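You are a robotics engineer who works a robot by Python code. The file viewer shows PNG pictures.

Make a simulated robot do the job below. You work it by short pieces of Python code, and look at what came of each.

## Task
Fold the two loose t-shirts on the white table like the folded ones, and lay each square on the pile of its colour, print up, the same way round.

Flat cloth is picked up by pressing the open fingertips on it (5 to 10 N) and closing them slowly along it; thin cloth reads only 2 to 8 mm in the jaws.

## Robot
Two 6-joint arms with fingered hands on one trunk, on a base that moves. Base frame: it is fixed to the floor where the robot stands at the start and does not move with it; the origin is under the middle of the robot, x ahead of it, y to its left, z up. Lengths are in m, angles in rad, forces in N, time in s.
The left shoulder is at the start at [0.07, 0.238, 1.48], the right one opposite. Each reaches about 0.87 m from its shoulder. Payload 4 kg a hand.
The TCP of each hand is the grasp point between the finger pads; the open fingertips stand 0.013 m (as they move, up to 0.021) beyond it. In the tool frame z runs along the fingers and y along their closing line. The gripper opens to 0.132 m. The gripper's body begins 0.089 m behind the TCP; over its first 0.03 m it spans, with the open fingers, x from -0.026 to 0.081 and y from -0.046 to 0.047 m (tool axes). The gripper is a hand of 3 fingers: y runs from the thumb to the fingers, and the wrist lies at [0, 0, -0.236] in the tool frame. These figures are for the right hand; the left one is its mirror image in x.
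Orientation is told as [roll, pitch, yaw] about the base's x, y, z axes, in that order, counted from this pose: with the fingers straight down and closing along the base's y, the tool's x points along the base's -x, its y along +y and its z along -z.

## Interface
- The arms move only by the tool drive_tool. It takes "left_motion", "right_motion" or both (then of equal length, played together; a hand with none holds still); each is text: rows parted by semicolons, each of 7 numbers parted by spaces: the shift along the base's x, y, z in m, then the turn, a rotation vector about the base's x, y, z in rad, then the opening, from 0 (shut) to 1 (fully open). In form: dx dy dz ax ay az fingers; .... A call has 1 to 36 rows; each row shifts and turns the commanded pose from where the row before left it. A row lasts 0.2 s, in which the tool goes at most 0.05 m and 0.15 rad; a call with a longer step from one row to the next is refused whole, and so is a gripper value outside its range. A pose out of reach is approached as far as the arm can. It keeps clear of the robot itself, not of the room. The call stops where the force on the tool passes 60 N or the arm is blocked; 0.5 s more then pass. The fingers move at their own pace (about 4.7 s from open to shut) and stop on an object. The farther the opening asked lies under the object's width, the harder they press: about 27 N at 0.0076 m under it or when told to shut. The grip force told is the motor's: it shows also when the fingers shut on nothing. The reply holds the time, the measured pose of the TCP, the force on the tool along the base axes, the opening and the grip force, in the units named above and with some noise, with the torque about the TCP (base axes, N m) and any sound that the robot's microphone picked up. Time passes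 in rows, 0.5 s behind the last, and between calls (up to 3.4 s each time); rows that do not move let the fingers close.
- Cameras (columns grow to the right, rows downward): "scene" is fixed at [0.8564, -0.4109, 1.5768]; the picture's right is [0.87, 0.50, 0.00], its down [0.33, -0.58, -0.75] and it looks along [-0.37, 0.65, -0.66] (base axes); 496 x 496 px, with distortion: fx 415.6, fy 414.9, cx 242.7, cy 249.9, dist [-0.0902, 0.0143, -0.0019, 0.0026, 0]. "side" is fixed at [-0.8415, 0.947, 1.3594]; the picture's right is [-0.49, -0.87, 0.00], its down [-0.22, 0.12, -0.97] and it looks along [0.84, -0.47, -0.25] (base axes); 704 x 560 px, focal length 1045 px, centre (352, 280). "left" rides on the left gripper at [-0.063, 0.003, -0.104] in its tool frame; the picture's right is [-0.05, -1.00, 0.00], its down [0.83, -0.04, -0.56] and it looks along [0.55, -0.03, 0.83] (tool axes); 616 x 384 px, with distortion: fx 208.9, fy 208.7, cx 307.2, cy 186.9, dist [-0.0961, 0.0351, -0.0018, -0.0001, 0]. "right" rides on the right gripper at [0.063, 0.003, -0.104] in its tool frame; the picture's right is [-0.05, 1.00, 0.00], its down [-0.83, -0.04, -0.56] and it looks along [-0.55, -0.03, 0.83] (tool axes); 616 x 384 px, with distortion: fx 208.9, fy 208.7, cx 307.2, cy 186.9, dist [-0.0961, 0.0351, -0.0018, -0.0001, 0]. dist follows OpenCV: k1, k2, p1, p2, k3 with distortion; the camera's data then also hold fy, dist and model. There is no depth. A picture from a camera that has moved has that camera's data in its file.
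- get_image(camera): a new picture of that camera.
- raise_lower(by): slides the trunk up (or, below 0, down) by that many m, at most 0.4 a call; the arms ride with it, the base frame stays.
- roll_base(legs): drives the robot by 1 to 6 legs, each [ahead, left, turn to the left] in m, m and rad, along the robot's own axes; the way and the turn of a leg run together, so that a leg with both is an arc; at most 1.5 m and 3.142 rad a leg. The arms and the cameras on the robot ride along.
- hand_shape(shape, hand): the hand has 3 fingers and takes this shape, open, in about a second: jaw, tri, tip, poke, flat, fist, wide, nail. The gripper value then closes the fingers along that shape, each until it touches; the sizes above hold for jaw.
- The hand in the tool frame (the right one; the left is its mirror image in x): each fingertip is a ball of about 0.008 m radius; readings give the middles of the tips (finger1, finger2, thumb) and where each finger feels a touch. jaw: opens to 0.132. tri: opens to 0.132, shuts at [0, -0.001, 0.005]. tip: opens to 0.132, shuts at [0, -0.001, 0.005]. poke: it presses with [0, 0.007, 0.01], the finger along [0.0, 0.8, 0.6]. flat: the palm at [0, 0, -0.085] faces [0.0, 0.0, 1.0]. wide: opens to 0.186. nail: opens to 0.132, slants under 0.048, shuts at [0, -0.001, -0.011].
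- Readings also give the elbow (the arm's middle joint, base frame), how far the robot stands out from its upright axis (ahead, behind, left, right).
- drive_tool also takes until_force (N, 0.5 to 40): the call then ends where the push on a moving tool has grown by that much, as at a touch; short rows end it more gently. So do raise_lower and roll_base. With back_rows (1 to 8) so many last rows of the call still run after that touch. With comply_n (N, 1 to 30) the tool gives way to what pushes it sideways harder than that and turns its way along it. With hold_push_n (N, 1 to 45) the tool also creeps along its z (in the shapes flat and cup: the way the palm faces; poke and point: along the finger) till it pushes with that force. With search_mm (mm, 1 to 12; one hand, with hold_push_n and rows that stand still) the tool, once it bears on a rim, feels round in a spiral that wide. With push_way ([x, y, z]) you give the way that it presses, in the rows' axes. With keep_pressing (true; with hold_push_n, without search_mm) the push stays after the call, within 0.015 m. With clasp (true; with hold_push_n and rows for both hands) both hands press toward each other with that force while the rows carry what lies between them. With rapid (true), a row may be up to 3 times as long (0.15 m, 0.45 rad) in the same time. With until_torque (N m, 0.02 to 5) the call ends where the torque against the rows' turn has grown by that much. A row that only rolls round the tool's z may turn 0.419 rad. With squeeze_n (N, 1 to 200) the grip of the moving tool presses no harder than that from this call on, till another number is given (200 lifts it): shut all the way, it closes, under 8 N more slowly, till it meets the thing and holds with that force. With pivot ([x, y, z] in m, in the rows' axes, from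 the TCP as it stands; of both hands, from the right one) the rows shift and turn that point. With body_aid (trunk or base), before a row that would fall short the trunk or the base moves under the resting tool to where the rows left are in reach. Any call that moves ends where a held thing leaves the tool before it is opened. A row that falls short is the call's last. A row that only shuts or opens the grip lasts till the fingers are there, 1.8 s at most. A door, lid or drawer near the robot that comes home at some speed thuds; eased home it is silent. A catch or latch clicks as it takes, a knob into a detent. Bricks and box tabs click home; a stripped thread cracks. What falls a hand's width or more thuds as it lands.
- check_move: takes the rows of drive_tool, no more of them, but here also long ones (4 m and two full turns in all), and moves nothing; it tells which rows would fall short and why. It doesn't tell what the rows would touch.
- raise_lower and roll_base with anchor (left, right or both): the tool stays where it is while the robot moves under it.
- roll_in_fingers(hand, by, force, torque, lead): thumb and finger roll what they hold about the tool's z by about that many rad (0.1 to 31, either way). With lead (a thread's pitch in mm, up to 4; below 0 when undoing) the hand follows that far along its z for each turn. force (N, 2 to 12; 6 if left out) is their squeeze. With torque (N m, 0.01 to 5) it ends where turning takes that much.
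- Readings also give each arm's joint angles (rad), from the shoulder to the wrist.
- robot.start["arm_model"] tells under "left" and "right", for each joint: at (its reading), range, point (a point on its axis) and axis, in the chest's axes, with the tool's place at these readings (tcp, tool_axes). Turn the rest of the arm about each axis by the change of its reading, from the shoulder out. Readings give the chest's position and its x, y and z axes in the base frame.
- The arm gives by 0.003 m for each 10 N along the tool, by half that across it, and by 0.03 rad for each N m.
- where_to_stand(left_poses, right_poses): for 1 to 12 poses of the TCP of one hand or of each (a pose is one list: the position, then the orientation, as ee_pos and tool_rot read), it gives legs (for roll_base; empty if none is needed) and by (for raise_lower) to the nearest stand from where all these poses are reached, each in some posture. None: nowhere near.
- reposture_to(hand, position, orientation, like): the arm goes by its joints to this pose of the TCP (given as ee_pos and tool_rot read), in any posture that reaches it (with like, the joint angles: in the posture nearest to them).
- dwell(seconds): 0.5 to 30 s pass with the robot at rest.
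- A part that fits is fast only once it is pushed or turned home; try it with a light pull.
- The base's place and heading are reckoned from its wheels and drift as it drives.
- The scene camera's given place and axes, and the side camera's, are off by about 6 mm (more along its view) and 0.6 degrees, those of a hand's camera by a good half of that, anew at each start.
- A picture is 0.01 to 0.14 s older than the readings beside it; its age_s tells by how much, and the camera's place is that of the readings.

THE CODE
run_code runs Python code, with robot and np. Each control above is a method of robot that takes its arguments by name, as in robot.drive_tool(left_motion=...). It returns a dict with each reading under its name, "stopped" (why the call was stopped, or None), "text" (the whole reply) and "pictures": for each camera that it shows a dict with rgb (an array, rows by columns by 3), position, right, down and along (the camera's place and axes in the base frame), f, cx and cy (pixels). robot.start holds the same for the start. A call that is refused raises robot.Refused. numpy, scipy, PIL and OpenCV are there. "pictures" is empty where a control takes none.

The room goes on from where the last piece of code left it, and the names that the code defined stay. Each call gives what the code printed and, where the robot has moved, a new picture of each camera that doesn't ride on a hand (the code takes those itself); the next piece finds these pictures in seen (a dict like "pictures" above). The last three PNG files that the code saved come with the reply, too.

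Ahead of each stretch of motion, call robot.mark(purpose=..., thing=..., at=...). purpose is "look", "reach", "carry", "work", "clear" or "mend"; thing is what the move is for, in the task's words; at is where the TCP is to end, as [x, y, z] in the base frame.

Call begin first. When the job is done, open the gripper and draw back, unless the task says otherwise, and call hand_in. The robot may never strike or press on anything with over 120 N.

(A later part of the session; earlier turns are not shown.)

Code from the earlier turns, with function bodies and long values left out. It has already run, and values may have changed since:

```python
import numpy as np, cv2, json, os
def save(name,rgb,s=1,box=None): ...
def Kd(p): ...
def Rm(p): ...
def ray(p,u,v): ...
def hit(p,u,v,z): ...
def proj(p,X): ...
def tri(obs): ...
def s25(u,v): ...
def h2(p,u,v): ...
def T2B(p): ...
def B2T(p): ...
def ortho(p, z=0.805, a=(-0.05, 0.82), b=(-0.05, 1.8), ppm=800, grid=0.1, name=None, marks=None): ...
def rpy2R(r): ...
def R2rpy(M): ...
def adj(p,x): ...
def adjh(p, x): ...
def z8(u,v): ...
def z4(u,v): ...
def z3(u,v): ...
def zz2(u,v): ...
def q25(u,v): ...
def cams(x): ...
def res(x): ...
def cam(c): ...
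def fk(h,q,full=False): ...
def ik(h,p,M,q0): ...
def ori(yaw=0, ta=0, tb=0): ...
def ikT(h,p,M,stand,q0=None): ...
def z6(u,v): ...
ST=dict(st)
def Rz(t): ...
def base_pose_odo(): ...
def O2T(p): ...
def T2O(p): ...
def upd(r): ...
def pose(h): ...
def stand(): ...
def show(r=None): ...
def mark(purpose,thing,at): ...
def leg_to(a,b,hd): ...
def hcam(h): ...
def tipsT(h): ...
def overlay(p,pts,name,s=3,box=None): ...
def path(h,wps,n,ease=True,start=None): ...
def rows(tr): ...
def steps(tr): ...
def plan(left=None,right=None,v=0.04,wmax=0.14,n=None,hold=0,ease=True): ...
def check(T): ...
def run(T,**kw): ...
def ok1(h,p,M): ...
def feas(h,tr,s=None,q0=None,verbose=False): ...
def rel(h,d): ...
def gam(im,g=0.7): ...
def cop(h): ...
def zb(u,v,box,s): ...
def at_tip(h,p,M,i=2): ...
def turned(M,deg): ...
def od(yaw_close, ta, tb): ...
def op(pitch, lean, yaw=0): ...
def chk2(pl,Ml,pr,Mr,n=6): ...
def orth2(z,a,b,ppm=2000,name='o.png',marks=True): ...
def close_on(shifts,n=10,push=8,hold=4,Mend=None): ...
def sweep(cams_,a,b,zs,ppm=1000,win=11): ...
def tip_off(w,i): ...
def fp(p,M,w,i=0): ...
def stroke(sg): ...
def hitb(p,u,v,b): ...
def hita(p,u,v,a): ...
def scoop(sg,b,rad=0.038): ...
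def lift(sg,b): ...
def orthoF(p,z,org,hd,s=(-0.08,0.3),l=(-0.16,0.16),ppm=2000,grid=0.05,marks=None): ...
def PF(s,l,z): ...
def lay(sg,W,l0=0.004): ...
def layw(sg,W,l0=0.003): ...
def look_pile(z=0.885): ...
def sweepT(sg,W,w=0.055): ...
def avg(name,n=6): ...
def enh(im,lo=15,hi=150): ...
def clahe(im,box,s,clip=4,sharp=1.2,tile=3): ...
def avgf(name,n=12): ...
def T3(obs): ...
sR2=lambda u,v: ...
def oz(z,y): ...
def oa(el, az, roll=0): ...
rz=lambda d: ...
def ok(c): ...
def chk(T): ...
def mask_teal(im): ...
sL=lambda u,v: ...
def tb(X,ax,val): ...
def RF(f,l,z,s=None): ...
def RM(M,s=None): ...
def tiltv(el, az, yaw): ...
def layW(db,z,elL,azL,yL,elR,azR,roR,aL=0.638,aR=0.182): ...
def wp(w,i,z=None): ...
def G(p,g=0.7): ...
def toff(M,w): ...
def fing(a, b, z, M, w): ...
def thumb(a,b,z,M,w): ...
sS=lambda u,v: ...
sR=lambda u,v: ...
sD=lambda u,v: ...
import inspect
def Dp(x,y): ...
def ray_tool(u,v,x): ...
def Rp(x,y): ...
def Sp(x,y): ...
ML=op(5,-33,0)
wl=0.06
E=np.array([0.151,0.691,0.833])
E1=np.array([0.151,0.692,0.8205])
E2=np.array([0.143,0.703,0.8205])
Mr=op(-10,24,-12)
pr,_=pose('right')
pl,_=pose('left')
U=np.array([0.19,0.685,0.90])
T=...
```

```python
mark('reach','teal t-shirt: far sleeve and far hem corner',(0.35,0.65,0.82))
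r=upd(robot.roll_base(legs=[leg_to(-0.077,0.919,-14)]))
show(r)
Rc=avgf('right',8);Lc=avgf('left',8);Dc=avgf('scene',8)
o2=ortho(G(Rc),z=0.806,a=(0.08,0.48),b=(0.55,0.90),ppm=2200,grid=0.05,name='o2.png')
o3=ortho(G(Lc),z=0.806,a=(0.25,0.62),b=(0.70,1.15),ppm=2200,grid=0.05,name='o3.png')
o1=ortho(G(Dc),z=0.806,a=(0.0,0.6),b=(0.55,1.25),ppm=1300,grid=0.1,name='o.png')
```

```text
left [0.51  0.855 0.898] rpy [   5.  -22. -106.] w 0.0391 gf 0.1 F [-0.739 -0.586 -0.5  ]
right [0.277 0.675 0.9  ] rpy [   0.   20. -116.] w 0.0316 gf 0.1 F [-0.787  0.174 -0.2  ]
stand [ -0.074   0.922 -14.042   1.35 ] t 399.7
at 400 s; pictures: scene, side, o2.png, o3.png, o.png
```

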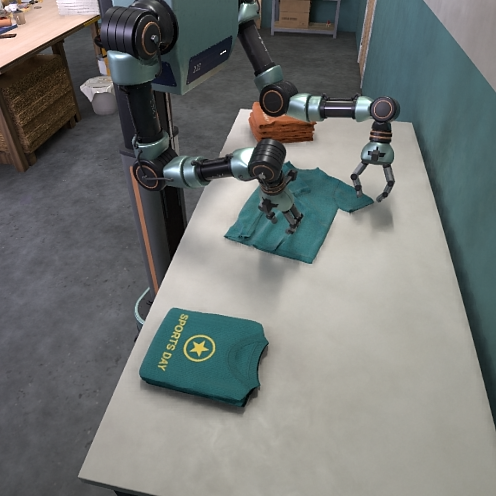

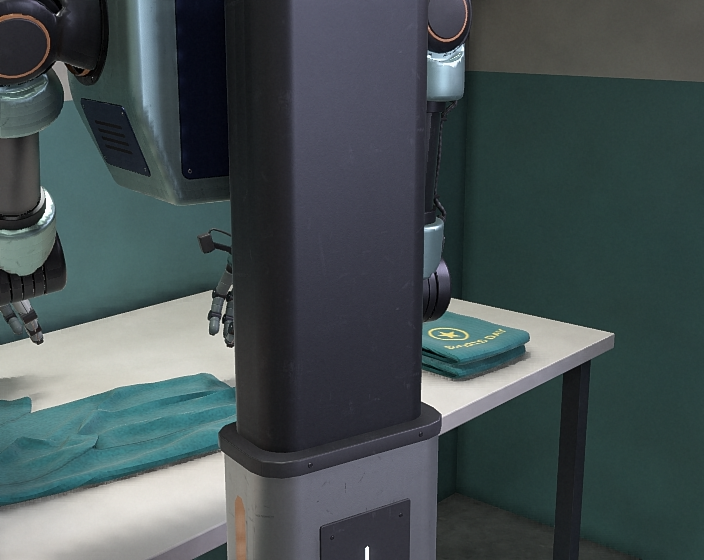

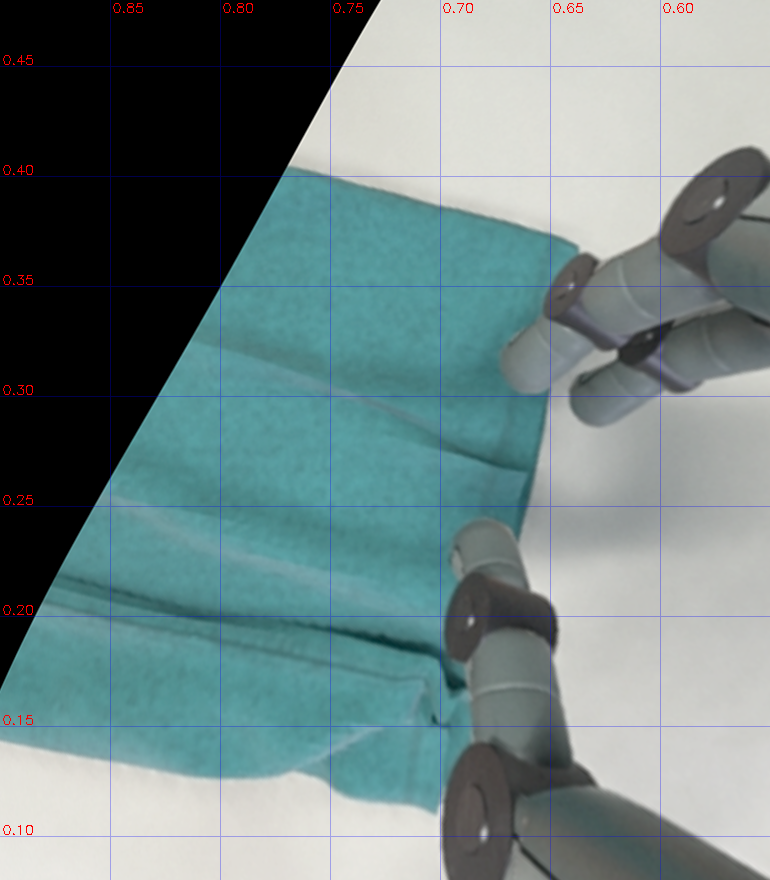

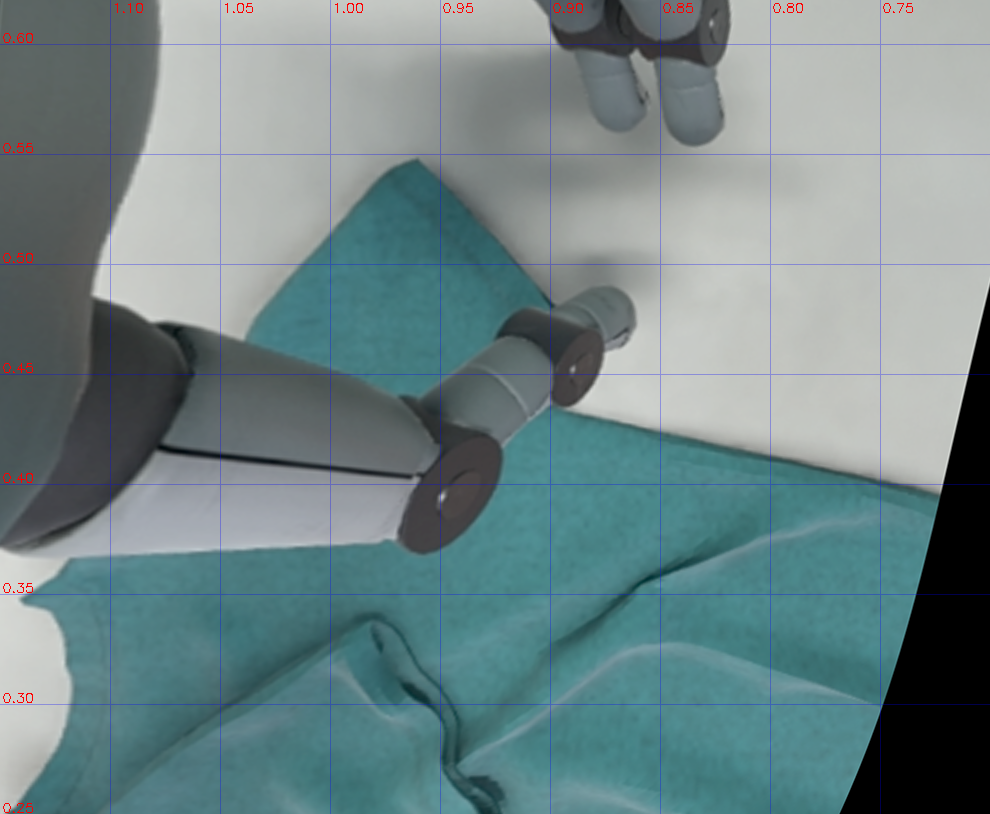

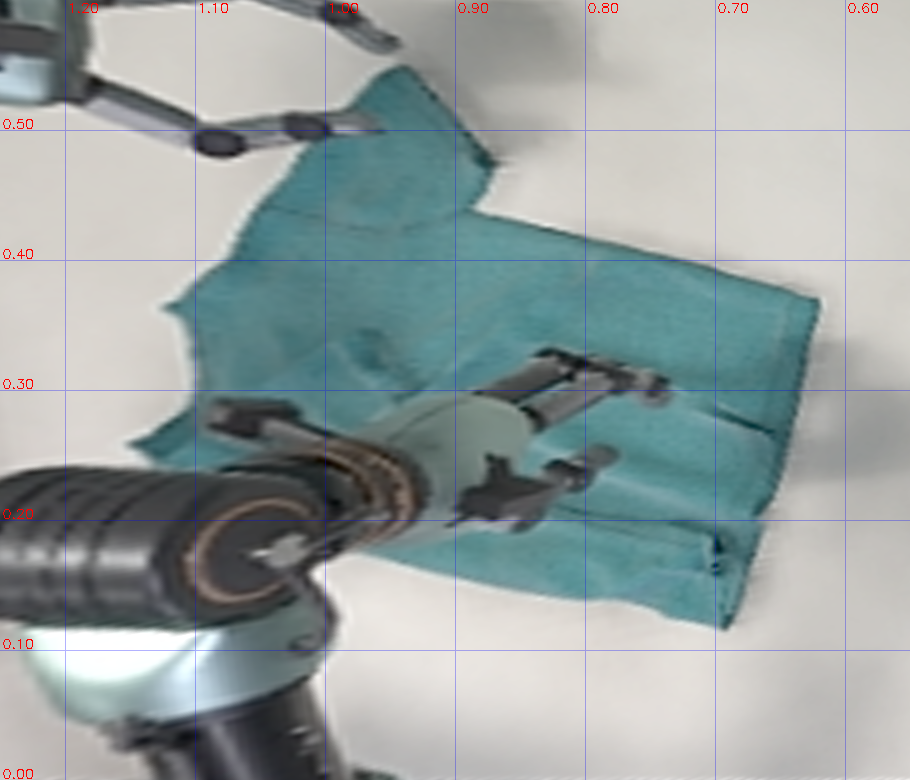

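```python
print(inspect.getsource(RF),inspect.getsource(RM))
wq=0.031
MRr=RM(op(0.5,10));MLl=RM(op(0,-5))
tR=RF(0.464,-0.146,0.8135);tL=RF(0.556,0.183,0.8135)
PR=thumb(*tR,MRr,wq);PLs=thumb(*tL,MLl,wq)
print(PR+toff(MRr,wq),PLs+toff(MLl,wq))
mark('reach','teal t-shirt: far sleeve and far hem corner',PR)
up=np.array([0,0,0.035])
T=plan(right=[(PR+up,MRr,wq),(PR,MRr,wq,0.06)],left=[(PLs+up,MLl,wq),(PLs,MLl,wq,0.06)],v=0.03)
if chk(T):
    r=run(T)
    Rc=avgf('right',8);Lc=avgf('left',8);Dc=avgf('scene',8)
    save('r.png',G(Rc)['rgb'],4,(190,60,430,270))
    save('l.png',G(Lc)['rgb'],4,(190,60,430,270))
    print(tipsT('right'),tipsT('left'))
```

```text
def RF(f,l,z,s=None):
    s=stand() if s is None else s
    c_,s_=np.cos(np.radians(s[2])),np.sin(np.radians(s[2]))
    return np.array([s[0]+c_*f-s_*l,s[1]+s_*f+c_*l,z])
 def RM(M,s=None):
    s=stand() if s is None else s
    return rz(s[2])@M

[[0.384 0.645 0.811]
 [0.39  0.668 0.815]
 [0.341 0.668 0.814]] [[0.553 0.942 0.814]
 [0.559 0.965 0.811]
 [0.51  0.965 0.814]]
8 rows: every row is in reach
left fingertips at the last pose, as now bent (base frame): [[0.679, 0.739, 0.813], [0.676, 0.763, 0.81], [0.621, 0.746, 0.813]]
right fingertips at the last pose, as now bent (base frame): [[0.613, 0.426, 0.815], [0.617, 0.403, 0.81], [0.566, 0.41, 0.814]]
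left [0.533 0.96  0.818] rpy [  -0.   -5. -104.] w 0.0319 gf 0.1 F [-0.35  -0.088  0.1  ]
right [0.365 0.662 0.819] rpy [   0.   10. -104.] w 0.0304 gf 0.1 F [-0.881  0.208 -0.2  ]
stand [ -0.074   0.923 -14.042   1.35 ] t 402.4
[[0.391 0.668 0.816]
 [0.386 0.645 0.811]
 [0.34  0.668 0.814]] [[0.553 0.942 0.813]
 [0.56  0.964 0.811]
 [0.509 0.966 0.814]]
at 402 s; pictures: scene, side, r.png, l.png
```

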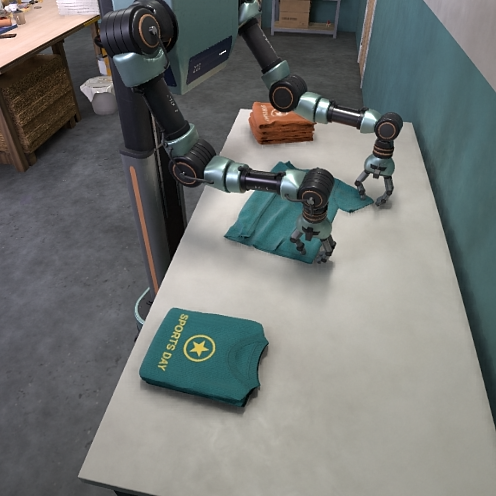

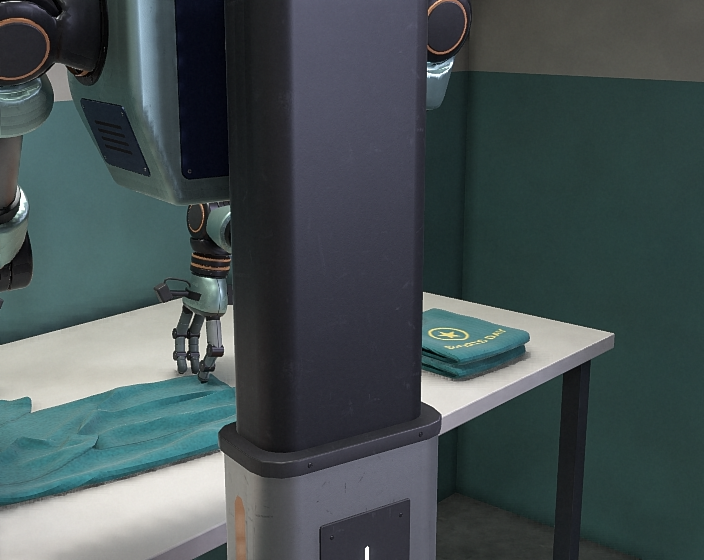

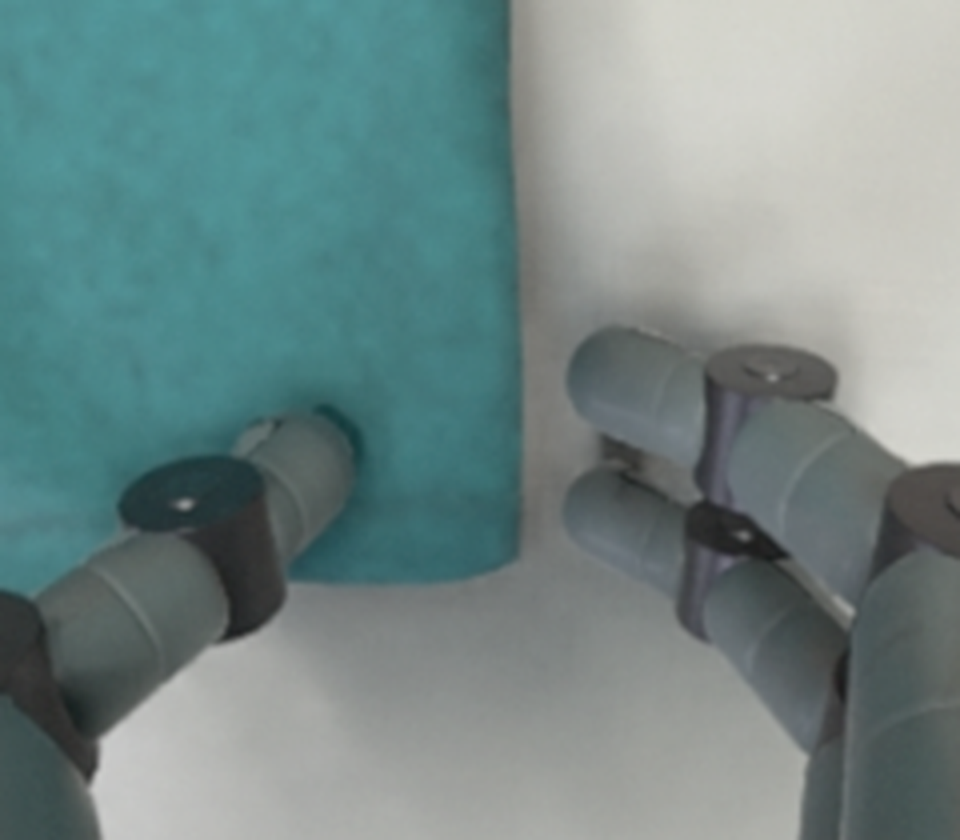

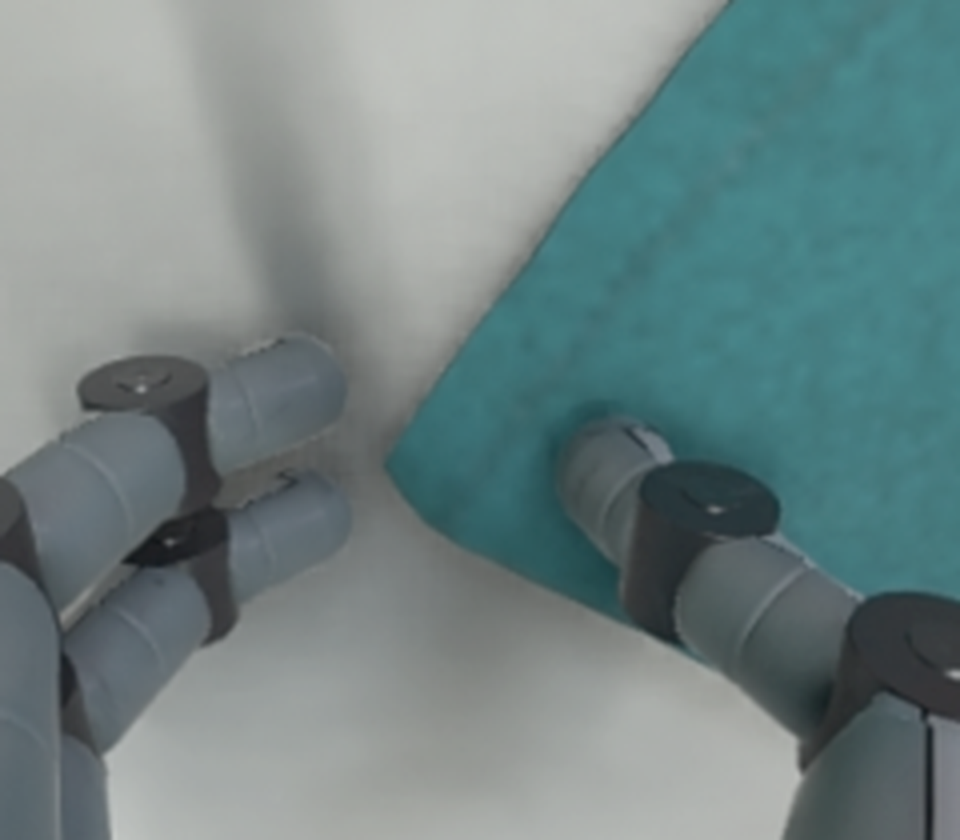

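```python
fdir=RF(1,0,0)-RF(0,0,0); ldir=RF(0,1,0)-RF(0,0,0)
pr,_=pose('right');pl,_=pose('left')
mark('reach','teal t-shirt: far sleeve and far hem corner',pr-0.015*fdir)
MRr=RM(op(1.5,10));MLl=RM(op(1.0,-5))
T=plan(right=[(pr-[0,0,0.002],MRr,wq)],left=[(pl-[0,0,0.002]+0.002*ldir,MLl,wq)],n=1,hold=2)
r=run(T,hold_push_n=4)
print(tipsT('right'),tipsT('left'))
r=close_on({'right':-0.015*fdir,'left':-0.015*fdir},n=9,push=4,hold=3,Mend={'right':RM(op(2,10)),'left':RM(op(2,-5))})
print(tipsT('right'),tipsT('left'))
Rc=avgf('right',8);Lc=avgf('left',8)
save('r.png',G(Rc)['rgb'],4,(190,60,430,270))
save('l.png',G(Lc)['rgb'],4,(190,60,430,270))
```

```text
> right_touch: [-, [-0.0157, 0.022, 0.0137], -]
left [0.534 0.961 0.815] rpy [   1.   -5. -104.] w 0.0319 gf 0.1 F [-1.311 -0.701  7.   ]
right [0.365 0.661 0.816] rpy [   2.   10. -103.] w 0.0318 gf 0.1 F [-1.043  0.053  5.7  ]
stand [ -0.074   0.922 -14.042   1.35 ] t 403.5
[[0.391 0.668 0.814]
 [0.385 0.646 0.81 ]
 [0.342 0.667 0.811]] [[0.554 0.944 0.812]
 [0.56  0.966 0.81 ]
 [0.511 0.967 0.812]]
  > left_touch: [-, [0.0156, 0.0037, 0.0113], -]
  > right_touch: [-, [-0.0162, 0.0044, 0.0109], -]
left [0.52  0.965 0.812] rpy [   3.   -5. -104.] w 0.0065 gf 27.0 F [1.217 0.734 5.   ]
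right [0.352 0.665 0.814] rpy [   2.   10. -103.] w 0.007 gf 27.2 F [ 0.909 -0.43   5.1  ]
stand [ -0.074   0.923 -14.042   1.35 ] t 406.3
[[0.362 0.676 0.813]
 [0.356 0.653 0.809]
 [0.348 0.666 0.814]] [[0.523 0.951 0.811]
 [0.53  0.975 0.809]
 [0.518 0.965 0.813]]
at 406 s; pictures: scene, side, r.png, l.png
```

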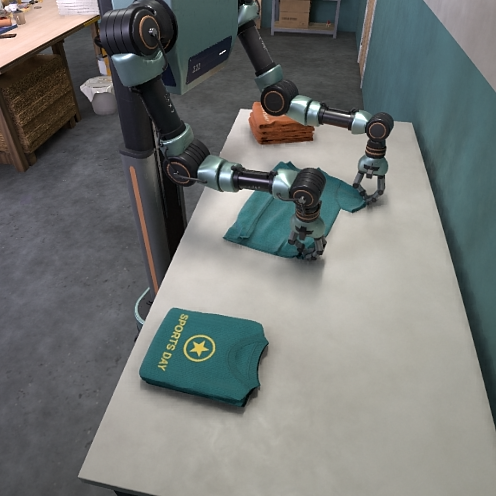

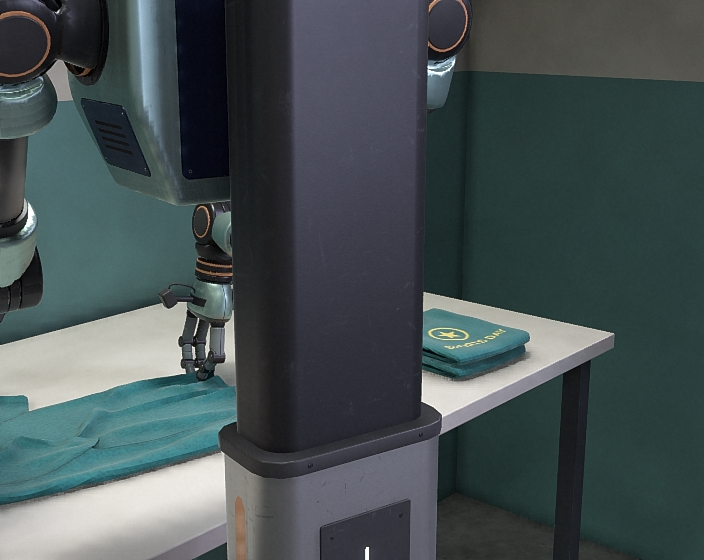

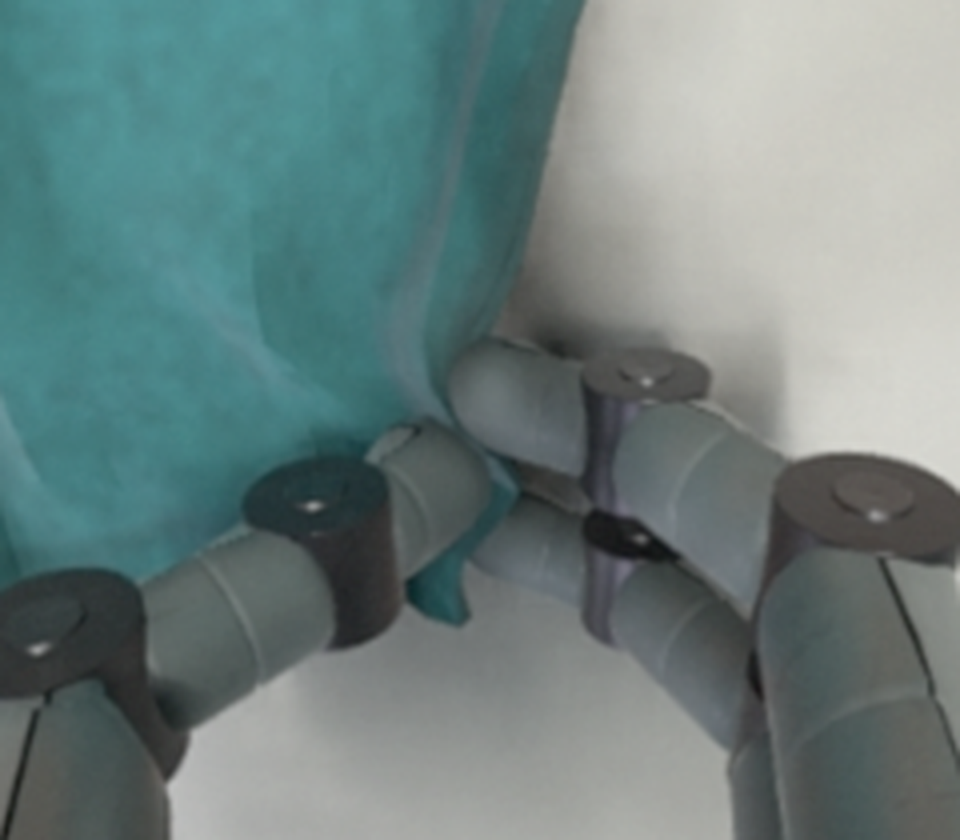

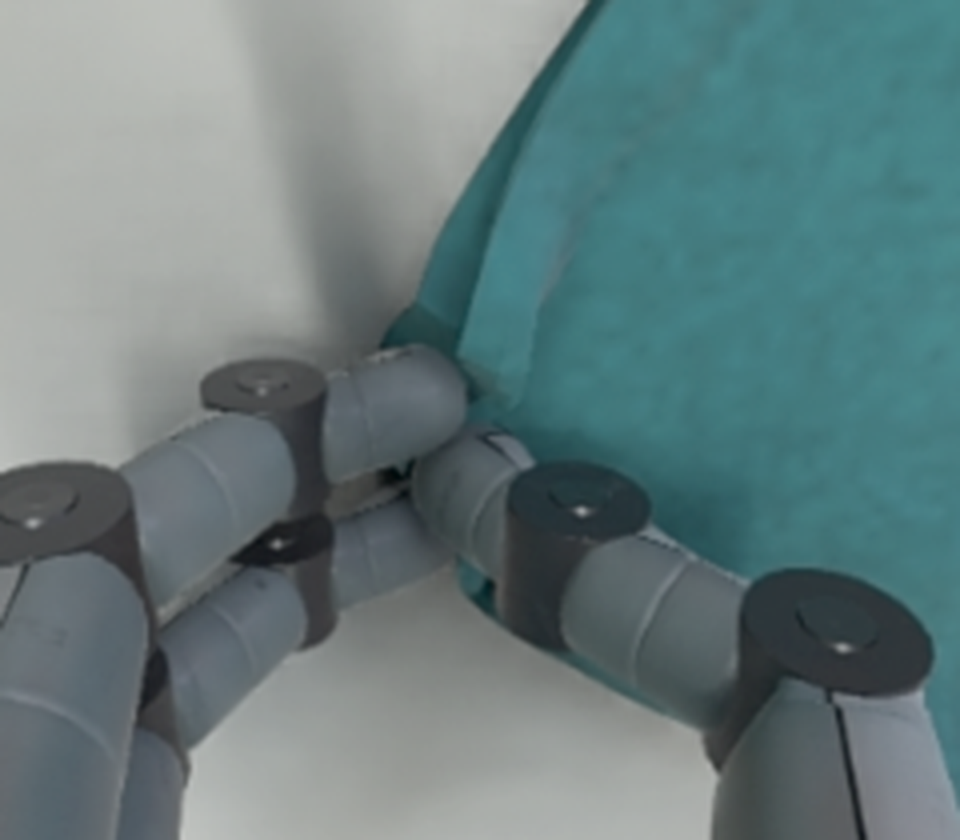

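```python
A=RF(0.503,-0.149,0.838);Bq=RF(0.578,0.186,0.845)
mark('work','teal t-shirt: fold the far side in',A)
T=plan(right=[(RF(0.482,-0.148,0.828),RM(op(0,10)),0.0),(A,RM(op(-3,10)),0.0)],left=[(RF(0.569,0.185,0.83),RM(op(0,-5)),0.0),(Bq,RM(op(-3,-5)),0.0)],n=4)
if chk(T):
    r=run(T)
    Rc=avgf('right',8);Lc=avgf('left',8);Dc=avgf('scene',8)
    o1=ortho(G(Dc),z=0.806,a=(0.0,0.6),b=(0.55,1.25),ppm=1300,grid=0.1,name='o.png')
    save('r.png',G(Rc)['rgb'],2,(0,0,480,300))
    save('l.png',G(Lc)['rgb'],2,(150,0,616,300))
```

```text
4 rows: every row is in reach
left fingertips at the last pose, as now bent (base frame): [[0.653, 0.739, 0.84], [0.65, 0.763, 0.838], [0.643, 0.751, 0.842]]
right fingertips at the last pose, as now bent (base frame): [[0.609, 0.423, 0.834], [0.611, 0.4, 0.83], [0.599, 0.41, 0.835]]
left [0.53  0.962 0.843] rpy [  -3.   -5. -104.] w 0.006 gf 26.9 F [-0.444 -0.054  0.   ]
right [0.377 0.656 0.836] rpy [  -3.   10. -105.] w 0.004 gf 11.9 F [-0.909  0.43  -0.5  ]
stand [ -0.074   0.922 -14.042   1.35 ] t 407.6
at 408 s; pictures: scene, side, o.png, r.png, l.png
```

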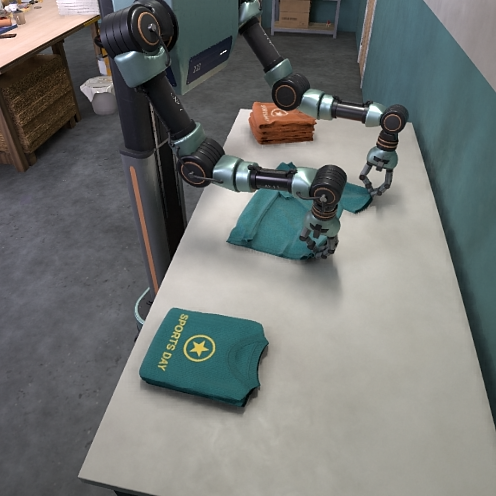

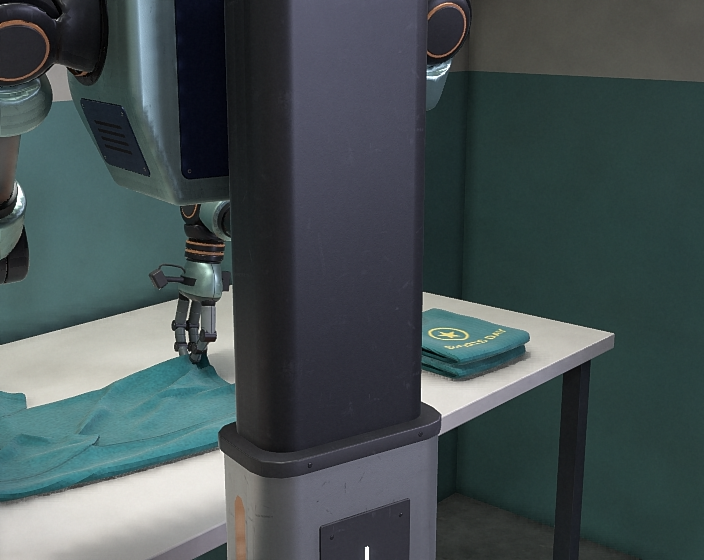

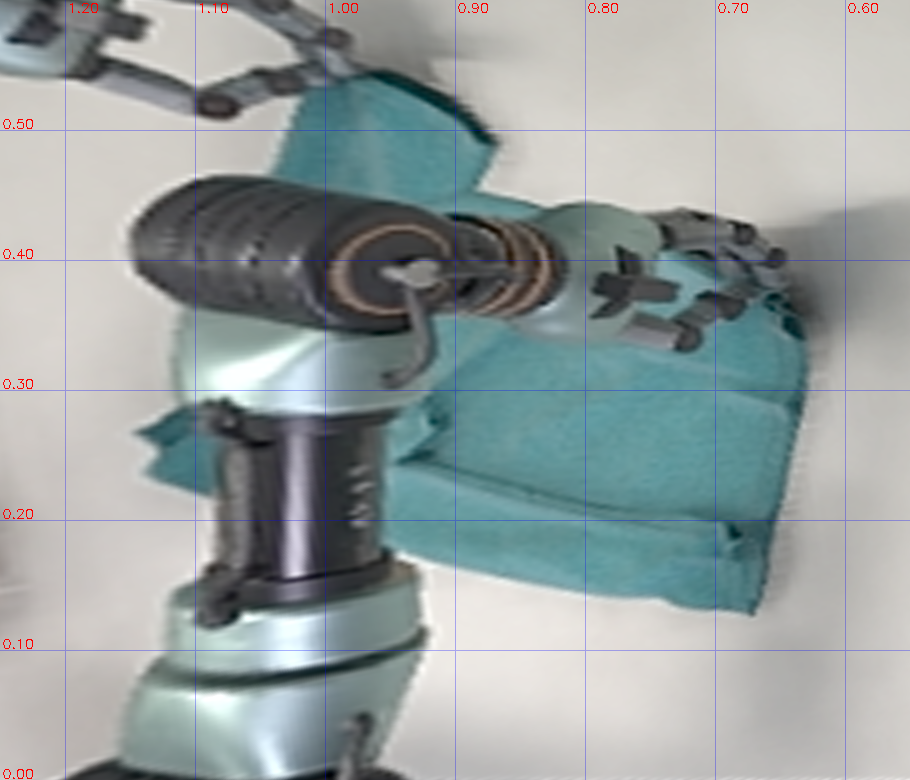

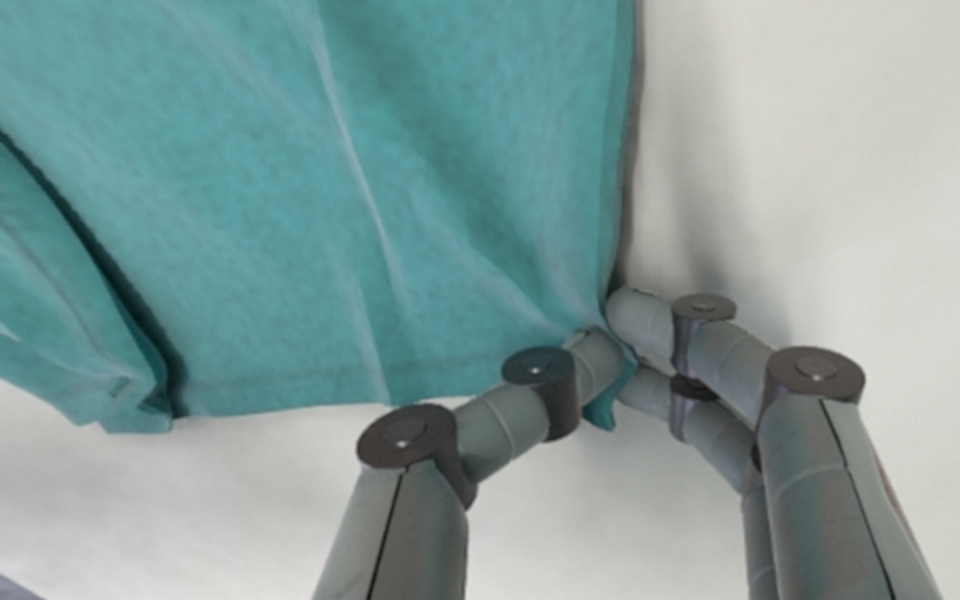

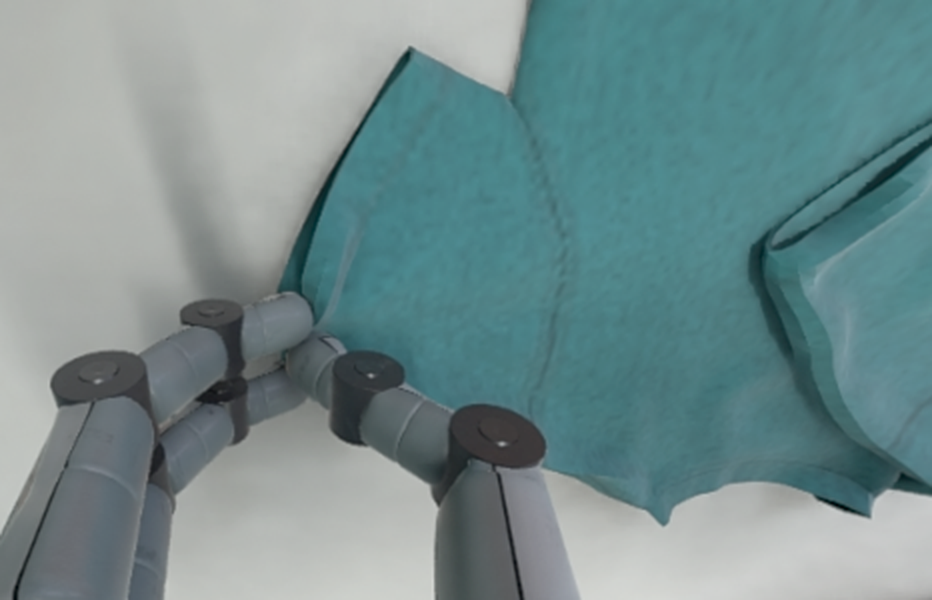

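```python
def T2R(X):
    s=stand();d=np.array(X[:2])-np.array(s[:2]);c_,s_=np.cos(np.radians(s[2])),np.sin(np.radians(s[2]))
    return np.round([c_*d[0]+s_*d[1],-s_*d[0]+c_*d[1]],3)
def hR(p,u,v,z): return T2R(B2T(hit(p,u,v,z)))
print('R near hem corner',hR(Rc,75/2,422/2,0.812),'near edge',hR(Rc,0,378/2,0.815),'flap inner',hR(Rc,172/2,415/2,0.806),'hem',hR(Rc,385/2,402/2,0.808))
print('L collar far',hR(Lc,150+664/2,525/2,0.806),'collar near',hR(Lc,150+870/2,517/2,0.806),'armpit',hR(Lc,150+510/2,97/2,0.806),'shoulder',hR(Lc,150+545/2,467/2,0.806),'near sleeve tip',hR(Lc,150+765/2,243/2,0.82),'cuff low',hR(Lc,150+410/2,47/2,0.815))
for ab in [(0.128,0.672),(0.14,0.78),(0.163,0.90),(0.22,1.09),(0.235,1.143),(0.268,1.147),(0.45,0.885)]:
    print(ab,T2R(np.array(ab)+[-0.003,0.018]))
print(ST['right_gripper_width'],ST['right_grip_force'])
```

```text
R near hem corner [ 0.26  -0.182] near edge [ 0.251 -0.158] flap inner [ 0.298 -0.183] hem [ 0.408 -0.177]
L collar far [0.36  0.311] collar near [0.23  0.306] armpit [0.517 0.11 ] shoulder [0.455 0.263] near sleeve tip [0.417 0.148] cuff low [0.553 0.102]
(0.128, 0.672) [ 0.25  -0.177]
(0.14, 0.78) [ 0.235 -0.069]
(0.163, 0.9) [0.228 0.053]
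(0.22, 1.09) [0.237 0.251]
(0.235, 1.143) [0.239 0.306]
(0.268, 1.147) [0.27  0.318]
(0.45, 0.885) [0.51  0.108]
0.004 11.9
at 408 s; pictures: none, as the robot has not moved
```

```python
EL=RF(0.287,0.180,0.842);ER=RF(0.384,-0.153,0.826)
mark('work','teal t-shirt: fold the far side in',ER)
T=plan(left=[(RF(0.53,0.185,0.895),RM(op(-2,-5)),0.0,1),(RF(0.44,0.183,0.925),RM(op(3,-8)),0.0,1),(RF(0.345,0.181,0.90),RM(op(8,-13)),0.0,1),(EL,RM(op(12,-17)),0.0,1)],
       right=[(RF(0.482,-0.15,0.858),RM(op(-1,11)),0.0,1),(RF(0.446,-0.151,0.866),RM(op(4,13)),0.0,1),(RF(0.408,-0.152,0.852),RM(op(10,16)),0.0,1),(ER,RM(op(14,18)),0.0,1)],v=0.028)
if chk(T):
    r=run(T)
    Rc=avgf('right',8);Lc=avgf('left',8);Dc=avgf('scene',8)
    o1=ortho(G(Dc),z=0.812,a=(0.0,0.6),b=(0.55,1.25),ppm=1300,grid=0.1,name='o.png')
    save('r.png',G(Rc)['rgb'],2,(60,0,540,300))
    save('l.png',G(Lc)['rgb'],2,(60,0,540,300))
```

```text
19 rows: every row is in reach
left fingertips at the last pose, as now bent (base frame): [[0.365, 0.706, 0.843], [0.364, 0.729, 0.837], [0.355, 0.717, 0.841]]
right fingertips at the last pose, as now bent (base frame): [[0.492, 0.409, 0.827], [0.496, 0.386, 0.82], [0.482, 0.396, 0.823]]
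left [0.248 1.028 0.842] rpy [  13.  -17. -107.] w 0.0058 gf 27.1 F [-0.457 -0.687 -0.5  ]
right [0.261 0.682 0.826] rpy [  14.   17. -100.] w 0.0032 gf 12.5 F [-0.814  0.396  0.1  ]
stand [ -0.074   0.923 -14.042   1.35 ] t 412.8
at 413 s; pictures: scene, side, o.png, r.png, l.png
```

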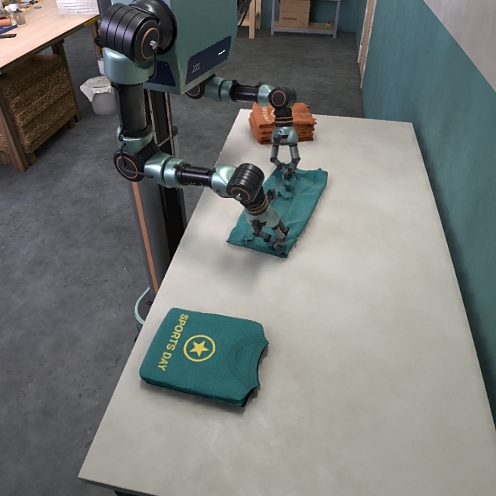

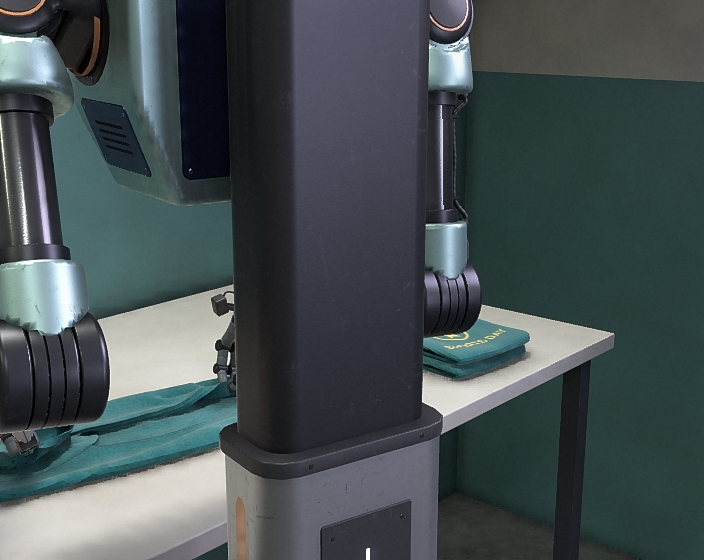

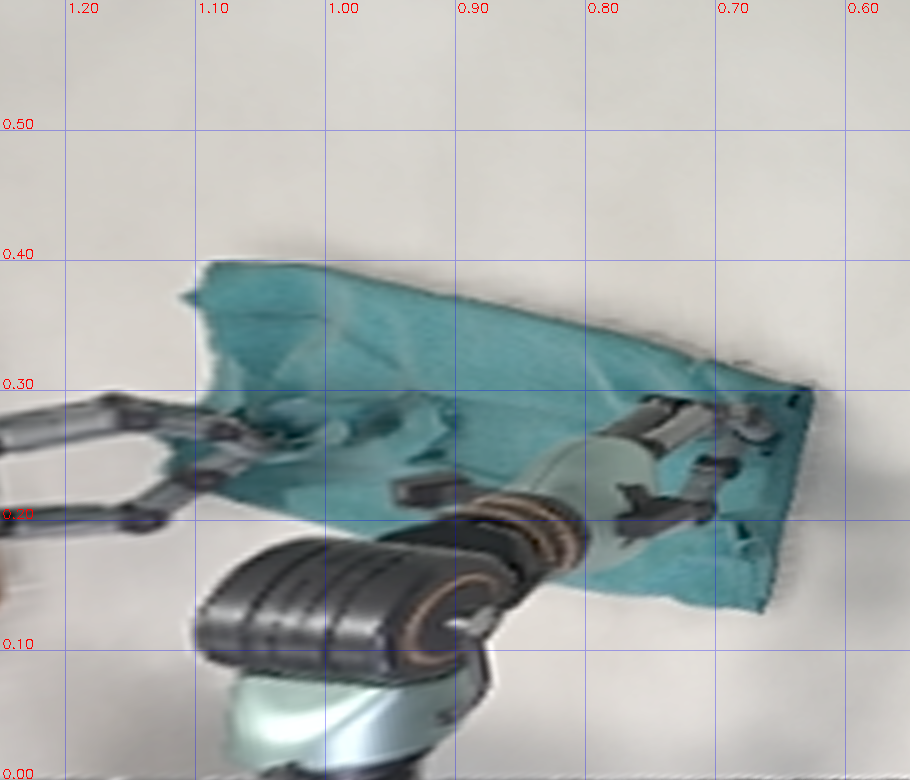

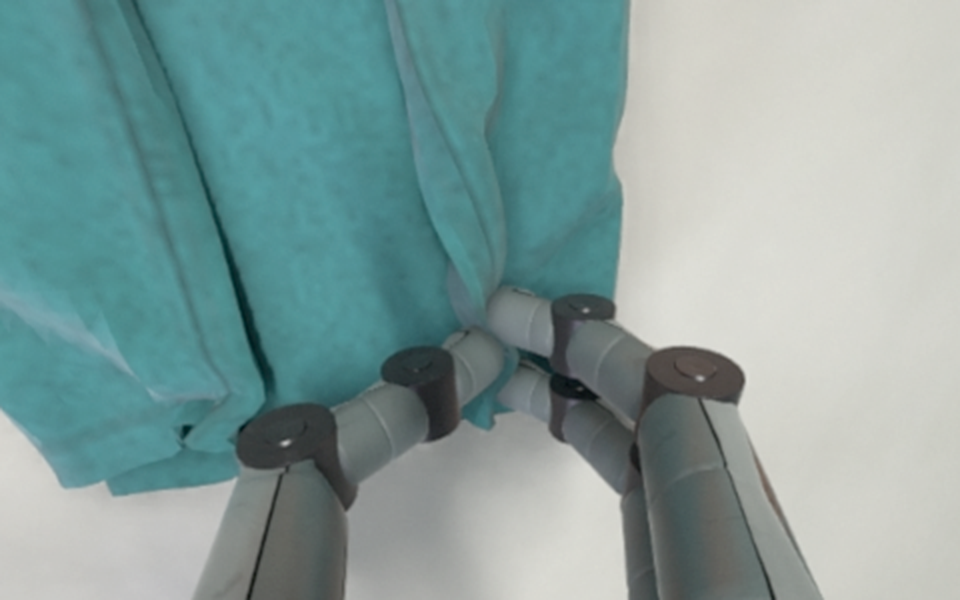

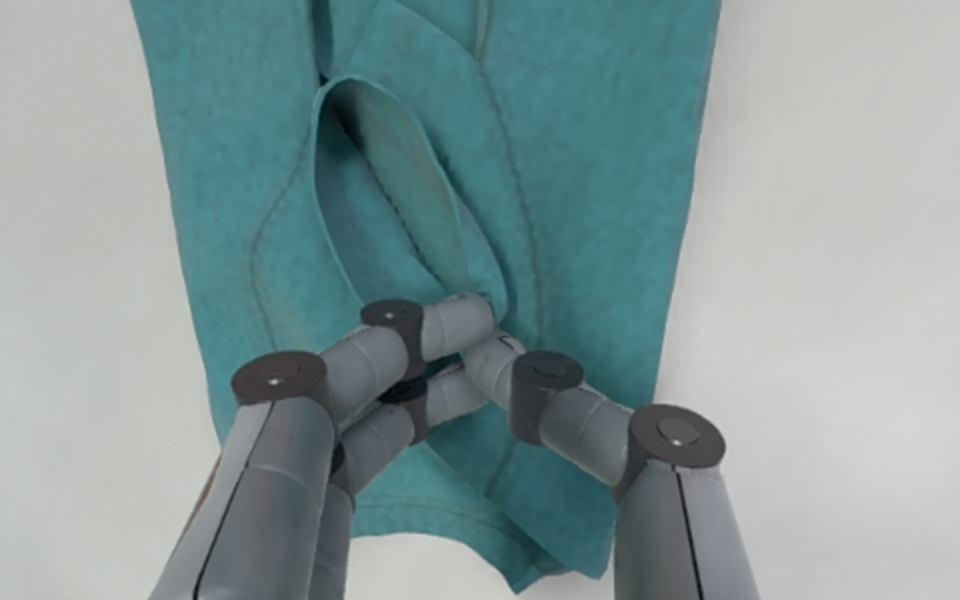

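```python
Ml1=RM(op(4,-15));Ml2=RM(op(-8,-13));Mr1=RM(op(6,17));Mr2=RM(op(-4,17))
def fR(f,l,z,M,w): 
    X=RF(f,l,z); return fing(X[0],X[1],z,M,w)
L1=fR(0.296,0.177,0.839,Ml1,0.02);L2=fR(0.262,0.172,0.838,Ml2,0.024);L3=fR(0.245,0.172,0.843,Ml2,0.028)
R1=fR(0.392,-0.152,0.822,Mr1,0.02);R2=fR(0.368,-0.152,0.822,Mr2,0.024);R3=fR(0.356,-0.152,0.828,Mr2,0.028)
LU=RF(0.25,0.19,0.90);RU=RF(0.34,-0.2,0.90)
mark('clear','teal t-shirt',RU)
T=plan(left=[(L1,Ml1,0.02,4),(L2,Ml2,0.024,4),(L3,Ml2,0.028,1.5),(LU,RM(op(-6,-10)),0.04,3)],
       right=[(R1,Mr1,0.02,4),(R2,Mr2,0.024,4),(R3,Mr2,0.028,1.5),(RU,RM(op(0,10)),0.033,3)],n=13,ease=False)
if chk(T):
    r=run(T)
    Rc=avgf('right',8);Lc=avgf('left',8);Dc=avgf('scene',8)
    o1=ortho(G(Dc),z=0.812,a=(0.0,0.6),b=(0.55,1.25),ppm=1300,grid=0.1,name='o.png')
    save('r.png',G(Rc)['rgb'],2,(60,0,540,300))
    save('l.png',G(Lc)['rgb'],2,(60,0,540,300))
```

```text
13 rows: left hand would fall short: row 13 (row 13: joint 5 at its end (1 is at the shoulder); short by 0.01 m and 0.0 rad; the last pose is in reach with the trunk moved by 0.05 m; with body_aid the robot looks for a place from which the rows are in reach)
left fingertips at the last pose, as now bent (base frame): [[0.327, 0.712, 0.899], [0.324, 0.736, 0.894], [0.317, 0.724, 0.9]]
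right fingertips at the last pose, as now bent (base frame): [[0.453, 0.357, 0.898], [0.455, 0.333, 0.893], [0.443, 0.344, 0.899]]
at 413 s; pictures: scene, side
```

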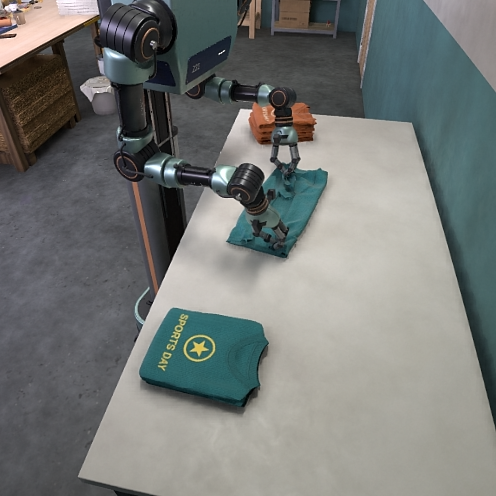

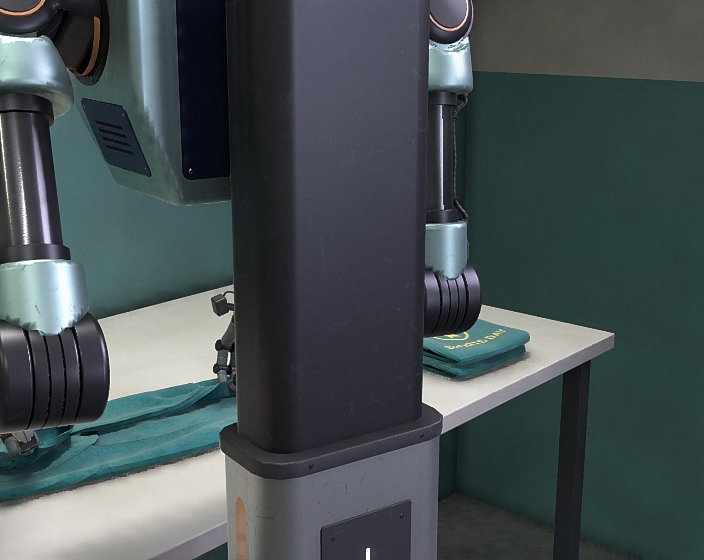

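```python
LU=RF(0.27,0.19,0.90)
T=plan(left=[(L1,Ml1,0.02,4),(L2,Ml2,0.024,4),(L3,Ml2,0.028,1.5),(LU,RM(op(2,-14)),0.04,3)],
       right=[(R1,Mr1,0.02,4),(R2,Mr2,0.024,4),(R3,Mr2,0.028,1.5),(RU,RM(op(0,10)),0.033,3)],n=13,ease=False)
if chk(T):
    r=run(T)
    Rc=avgf('right',8);Lc=avgf('left',8);Dc=avgf('scene',8)
    o1=ortho(G(Dc),z=0.812,a=(0.0,0.6),b=(0.55,1.25),ppm=1300,grid=0.1,name='o.png')
    save('r.png',G(Rc)['rgb'],2,(60,0,540,300))
    save('l.png',G(Lc)['rgb'],2,(60,0,540,300))
```

```text
13 rows: every row is in reach
left fingertips at the last pose, as now bent (base frame): [[0.347, 0.714, 0.9], [0.345, 0.737, 0.894], [0.337, 0.726, 0.9]]
right fingertips at the last pose, as now bent (base frame): [[0.453, 0.357, 0.898], [0.455, 0.333, 0.893], [0.443, 0.344, 0.899]]
left [0.234 1.041 0.9  ] rpy [   2.  -14. -105.] w 0.0384 gf 0.2 F [-0.45 -0.37 -0.2 ]
right [0.207 0.646 0.9  ] rpy [  -0.   10. -104.] w 0.0323 gf 0.0 F [-0.982 -0.075 -0.3  ]
stand [ -0.074   0.923 -14.042   1.35 ] t 416.3
at 416 s; pictures: scene, side, o.png, r.png, l.png
```

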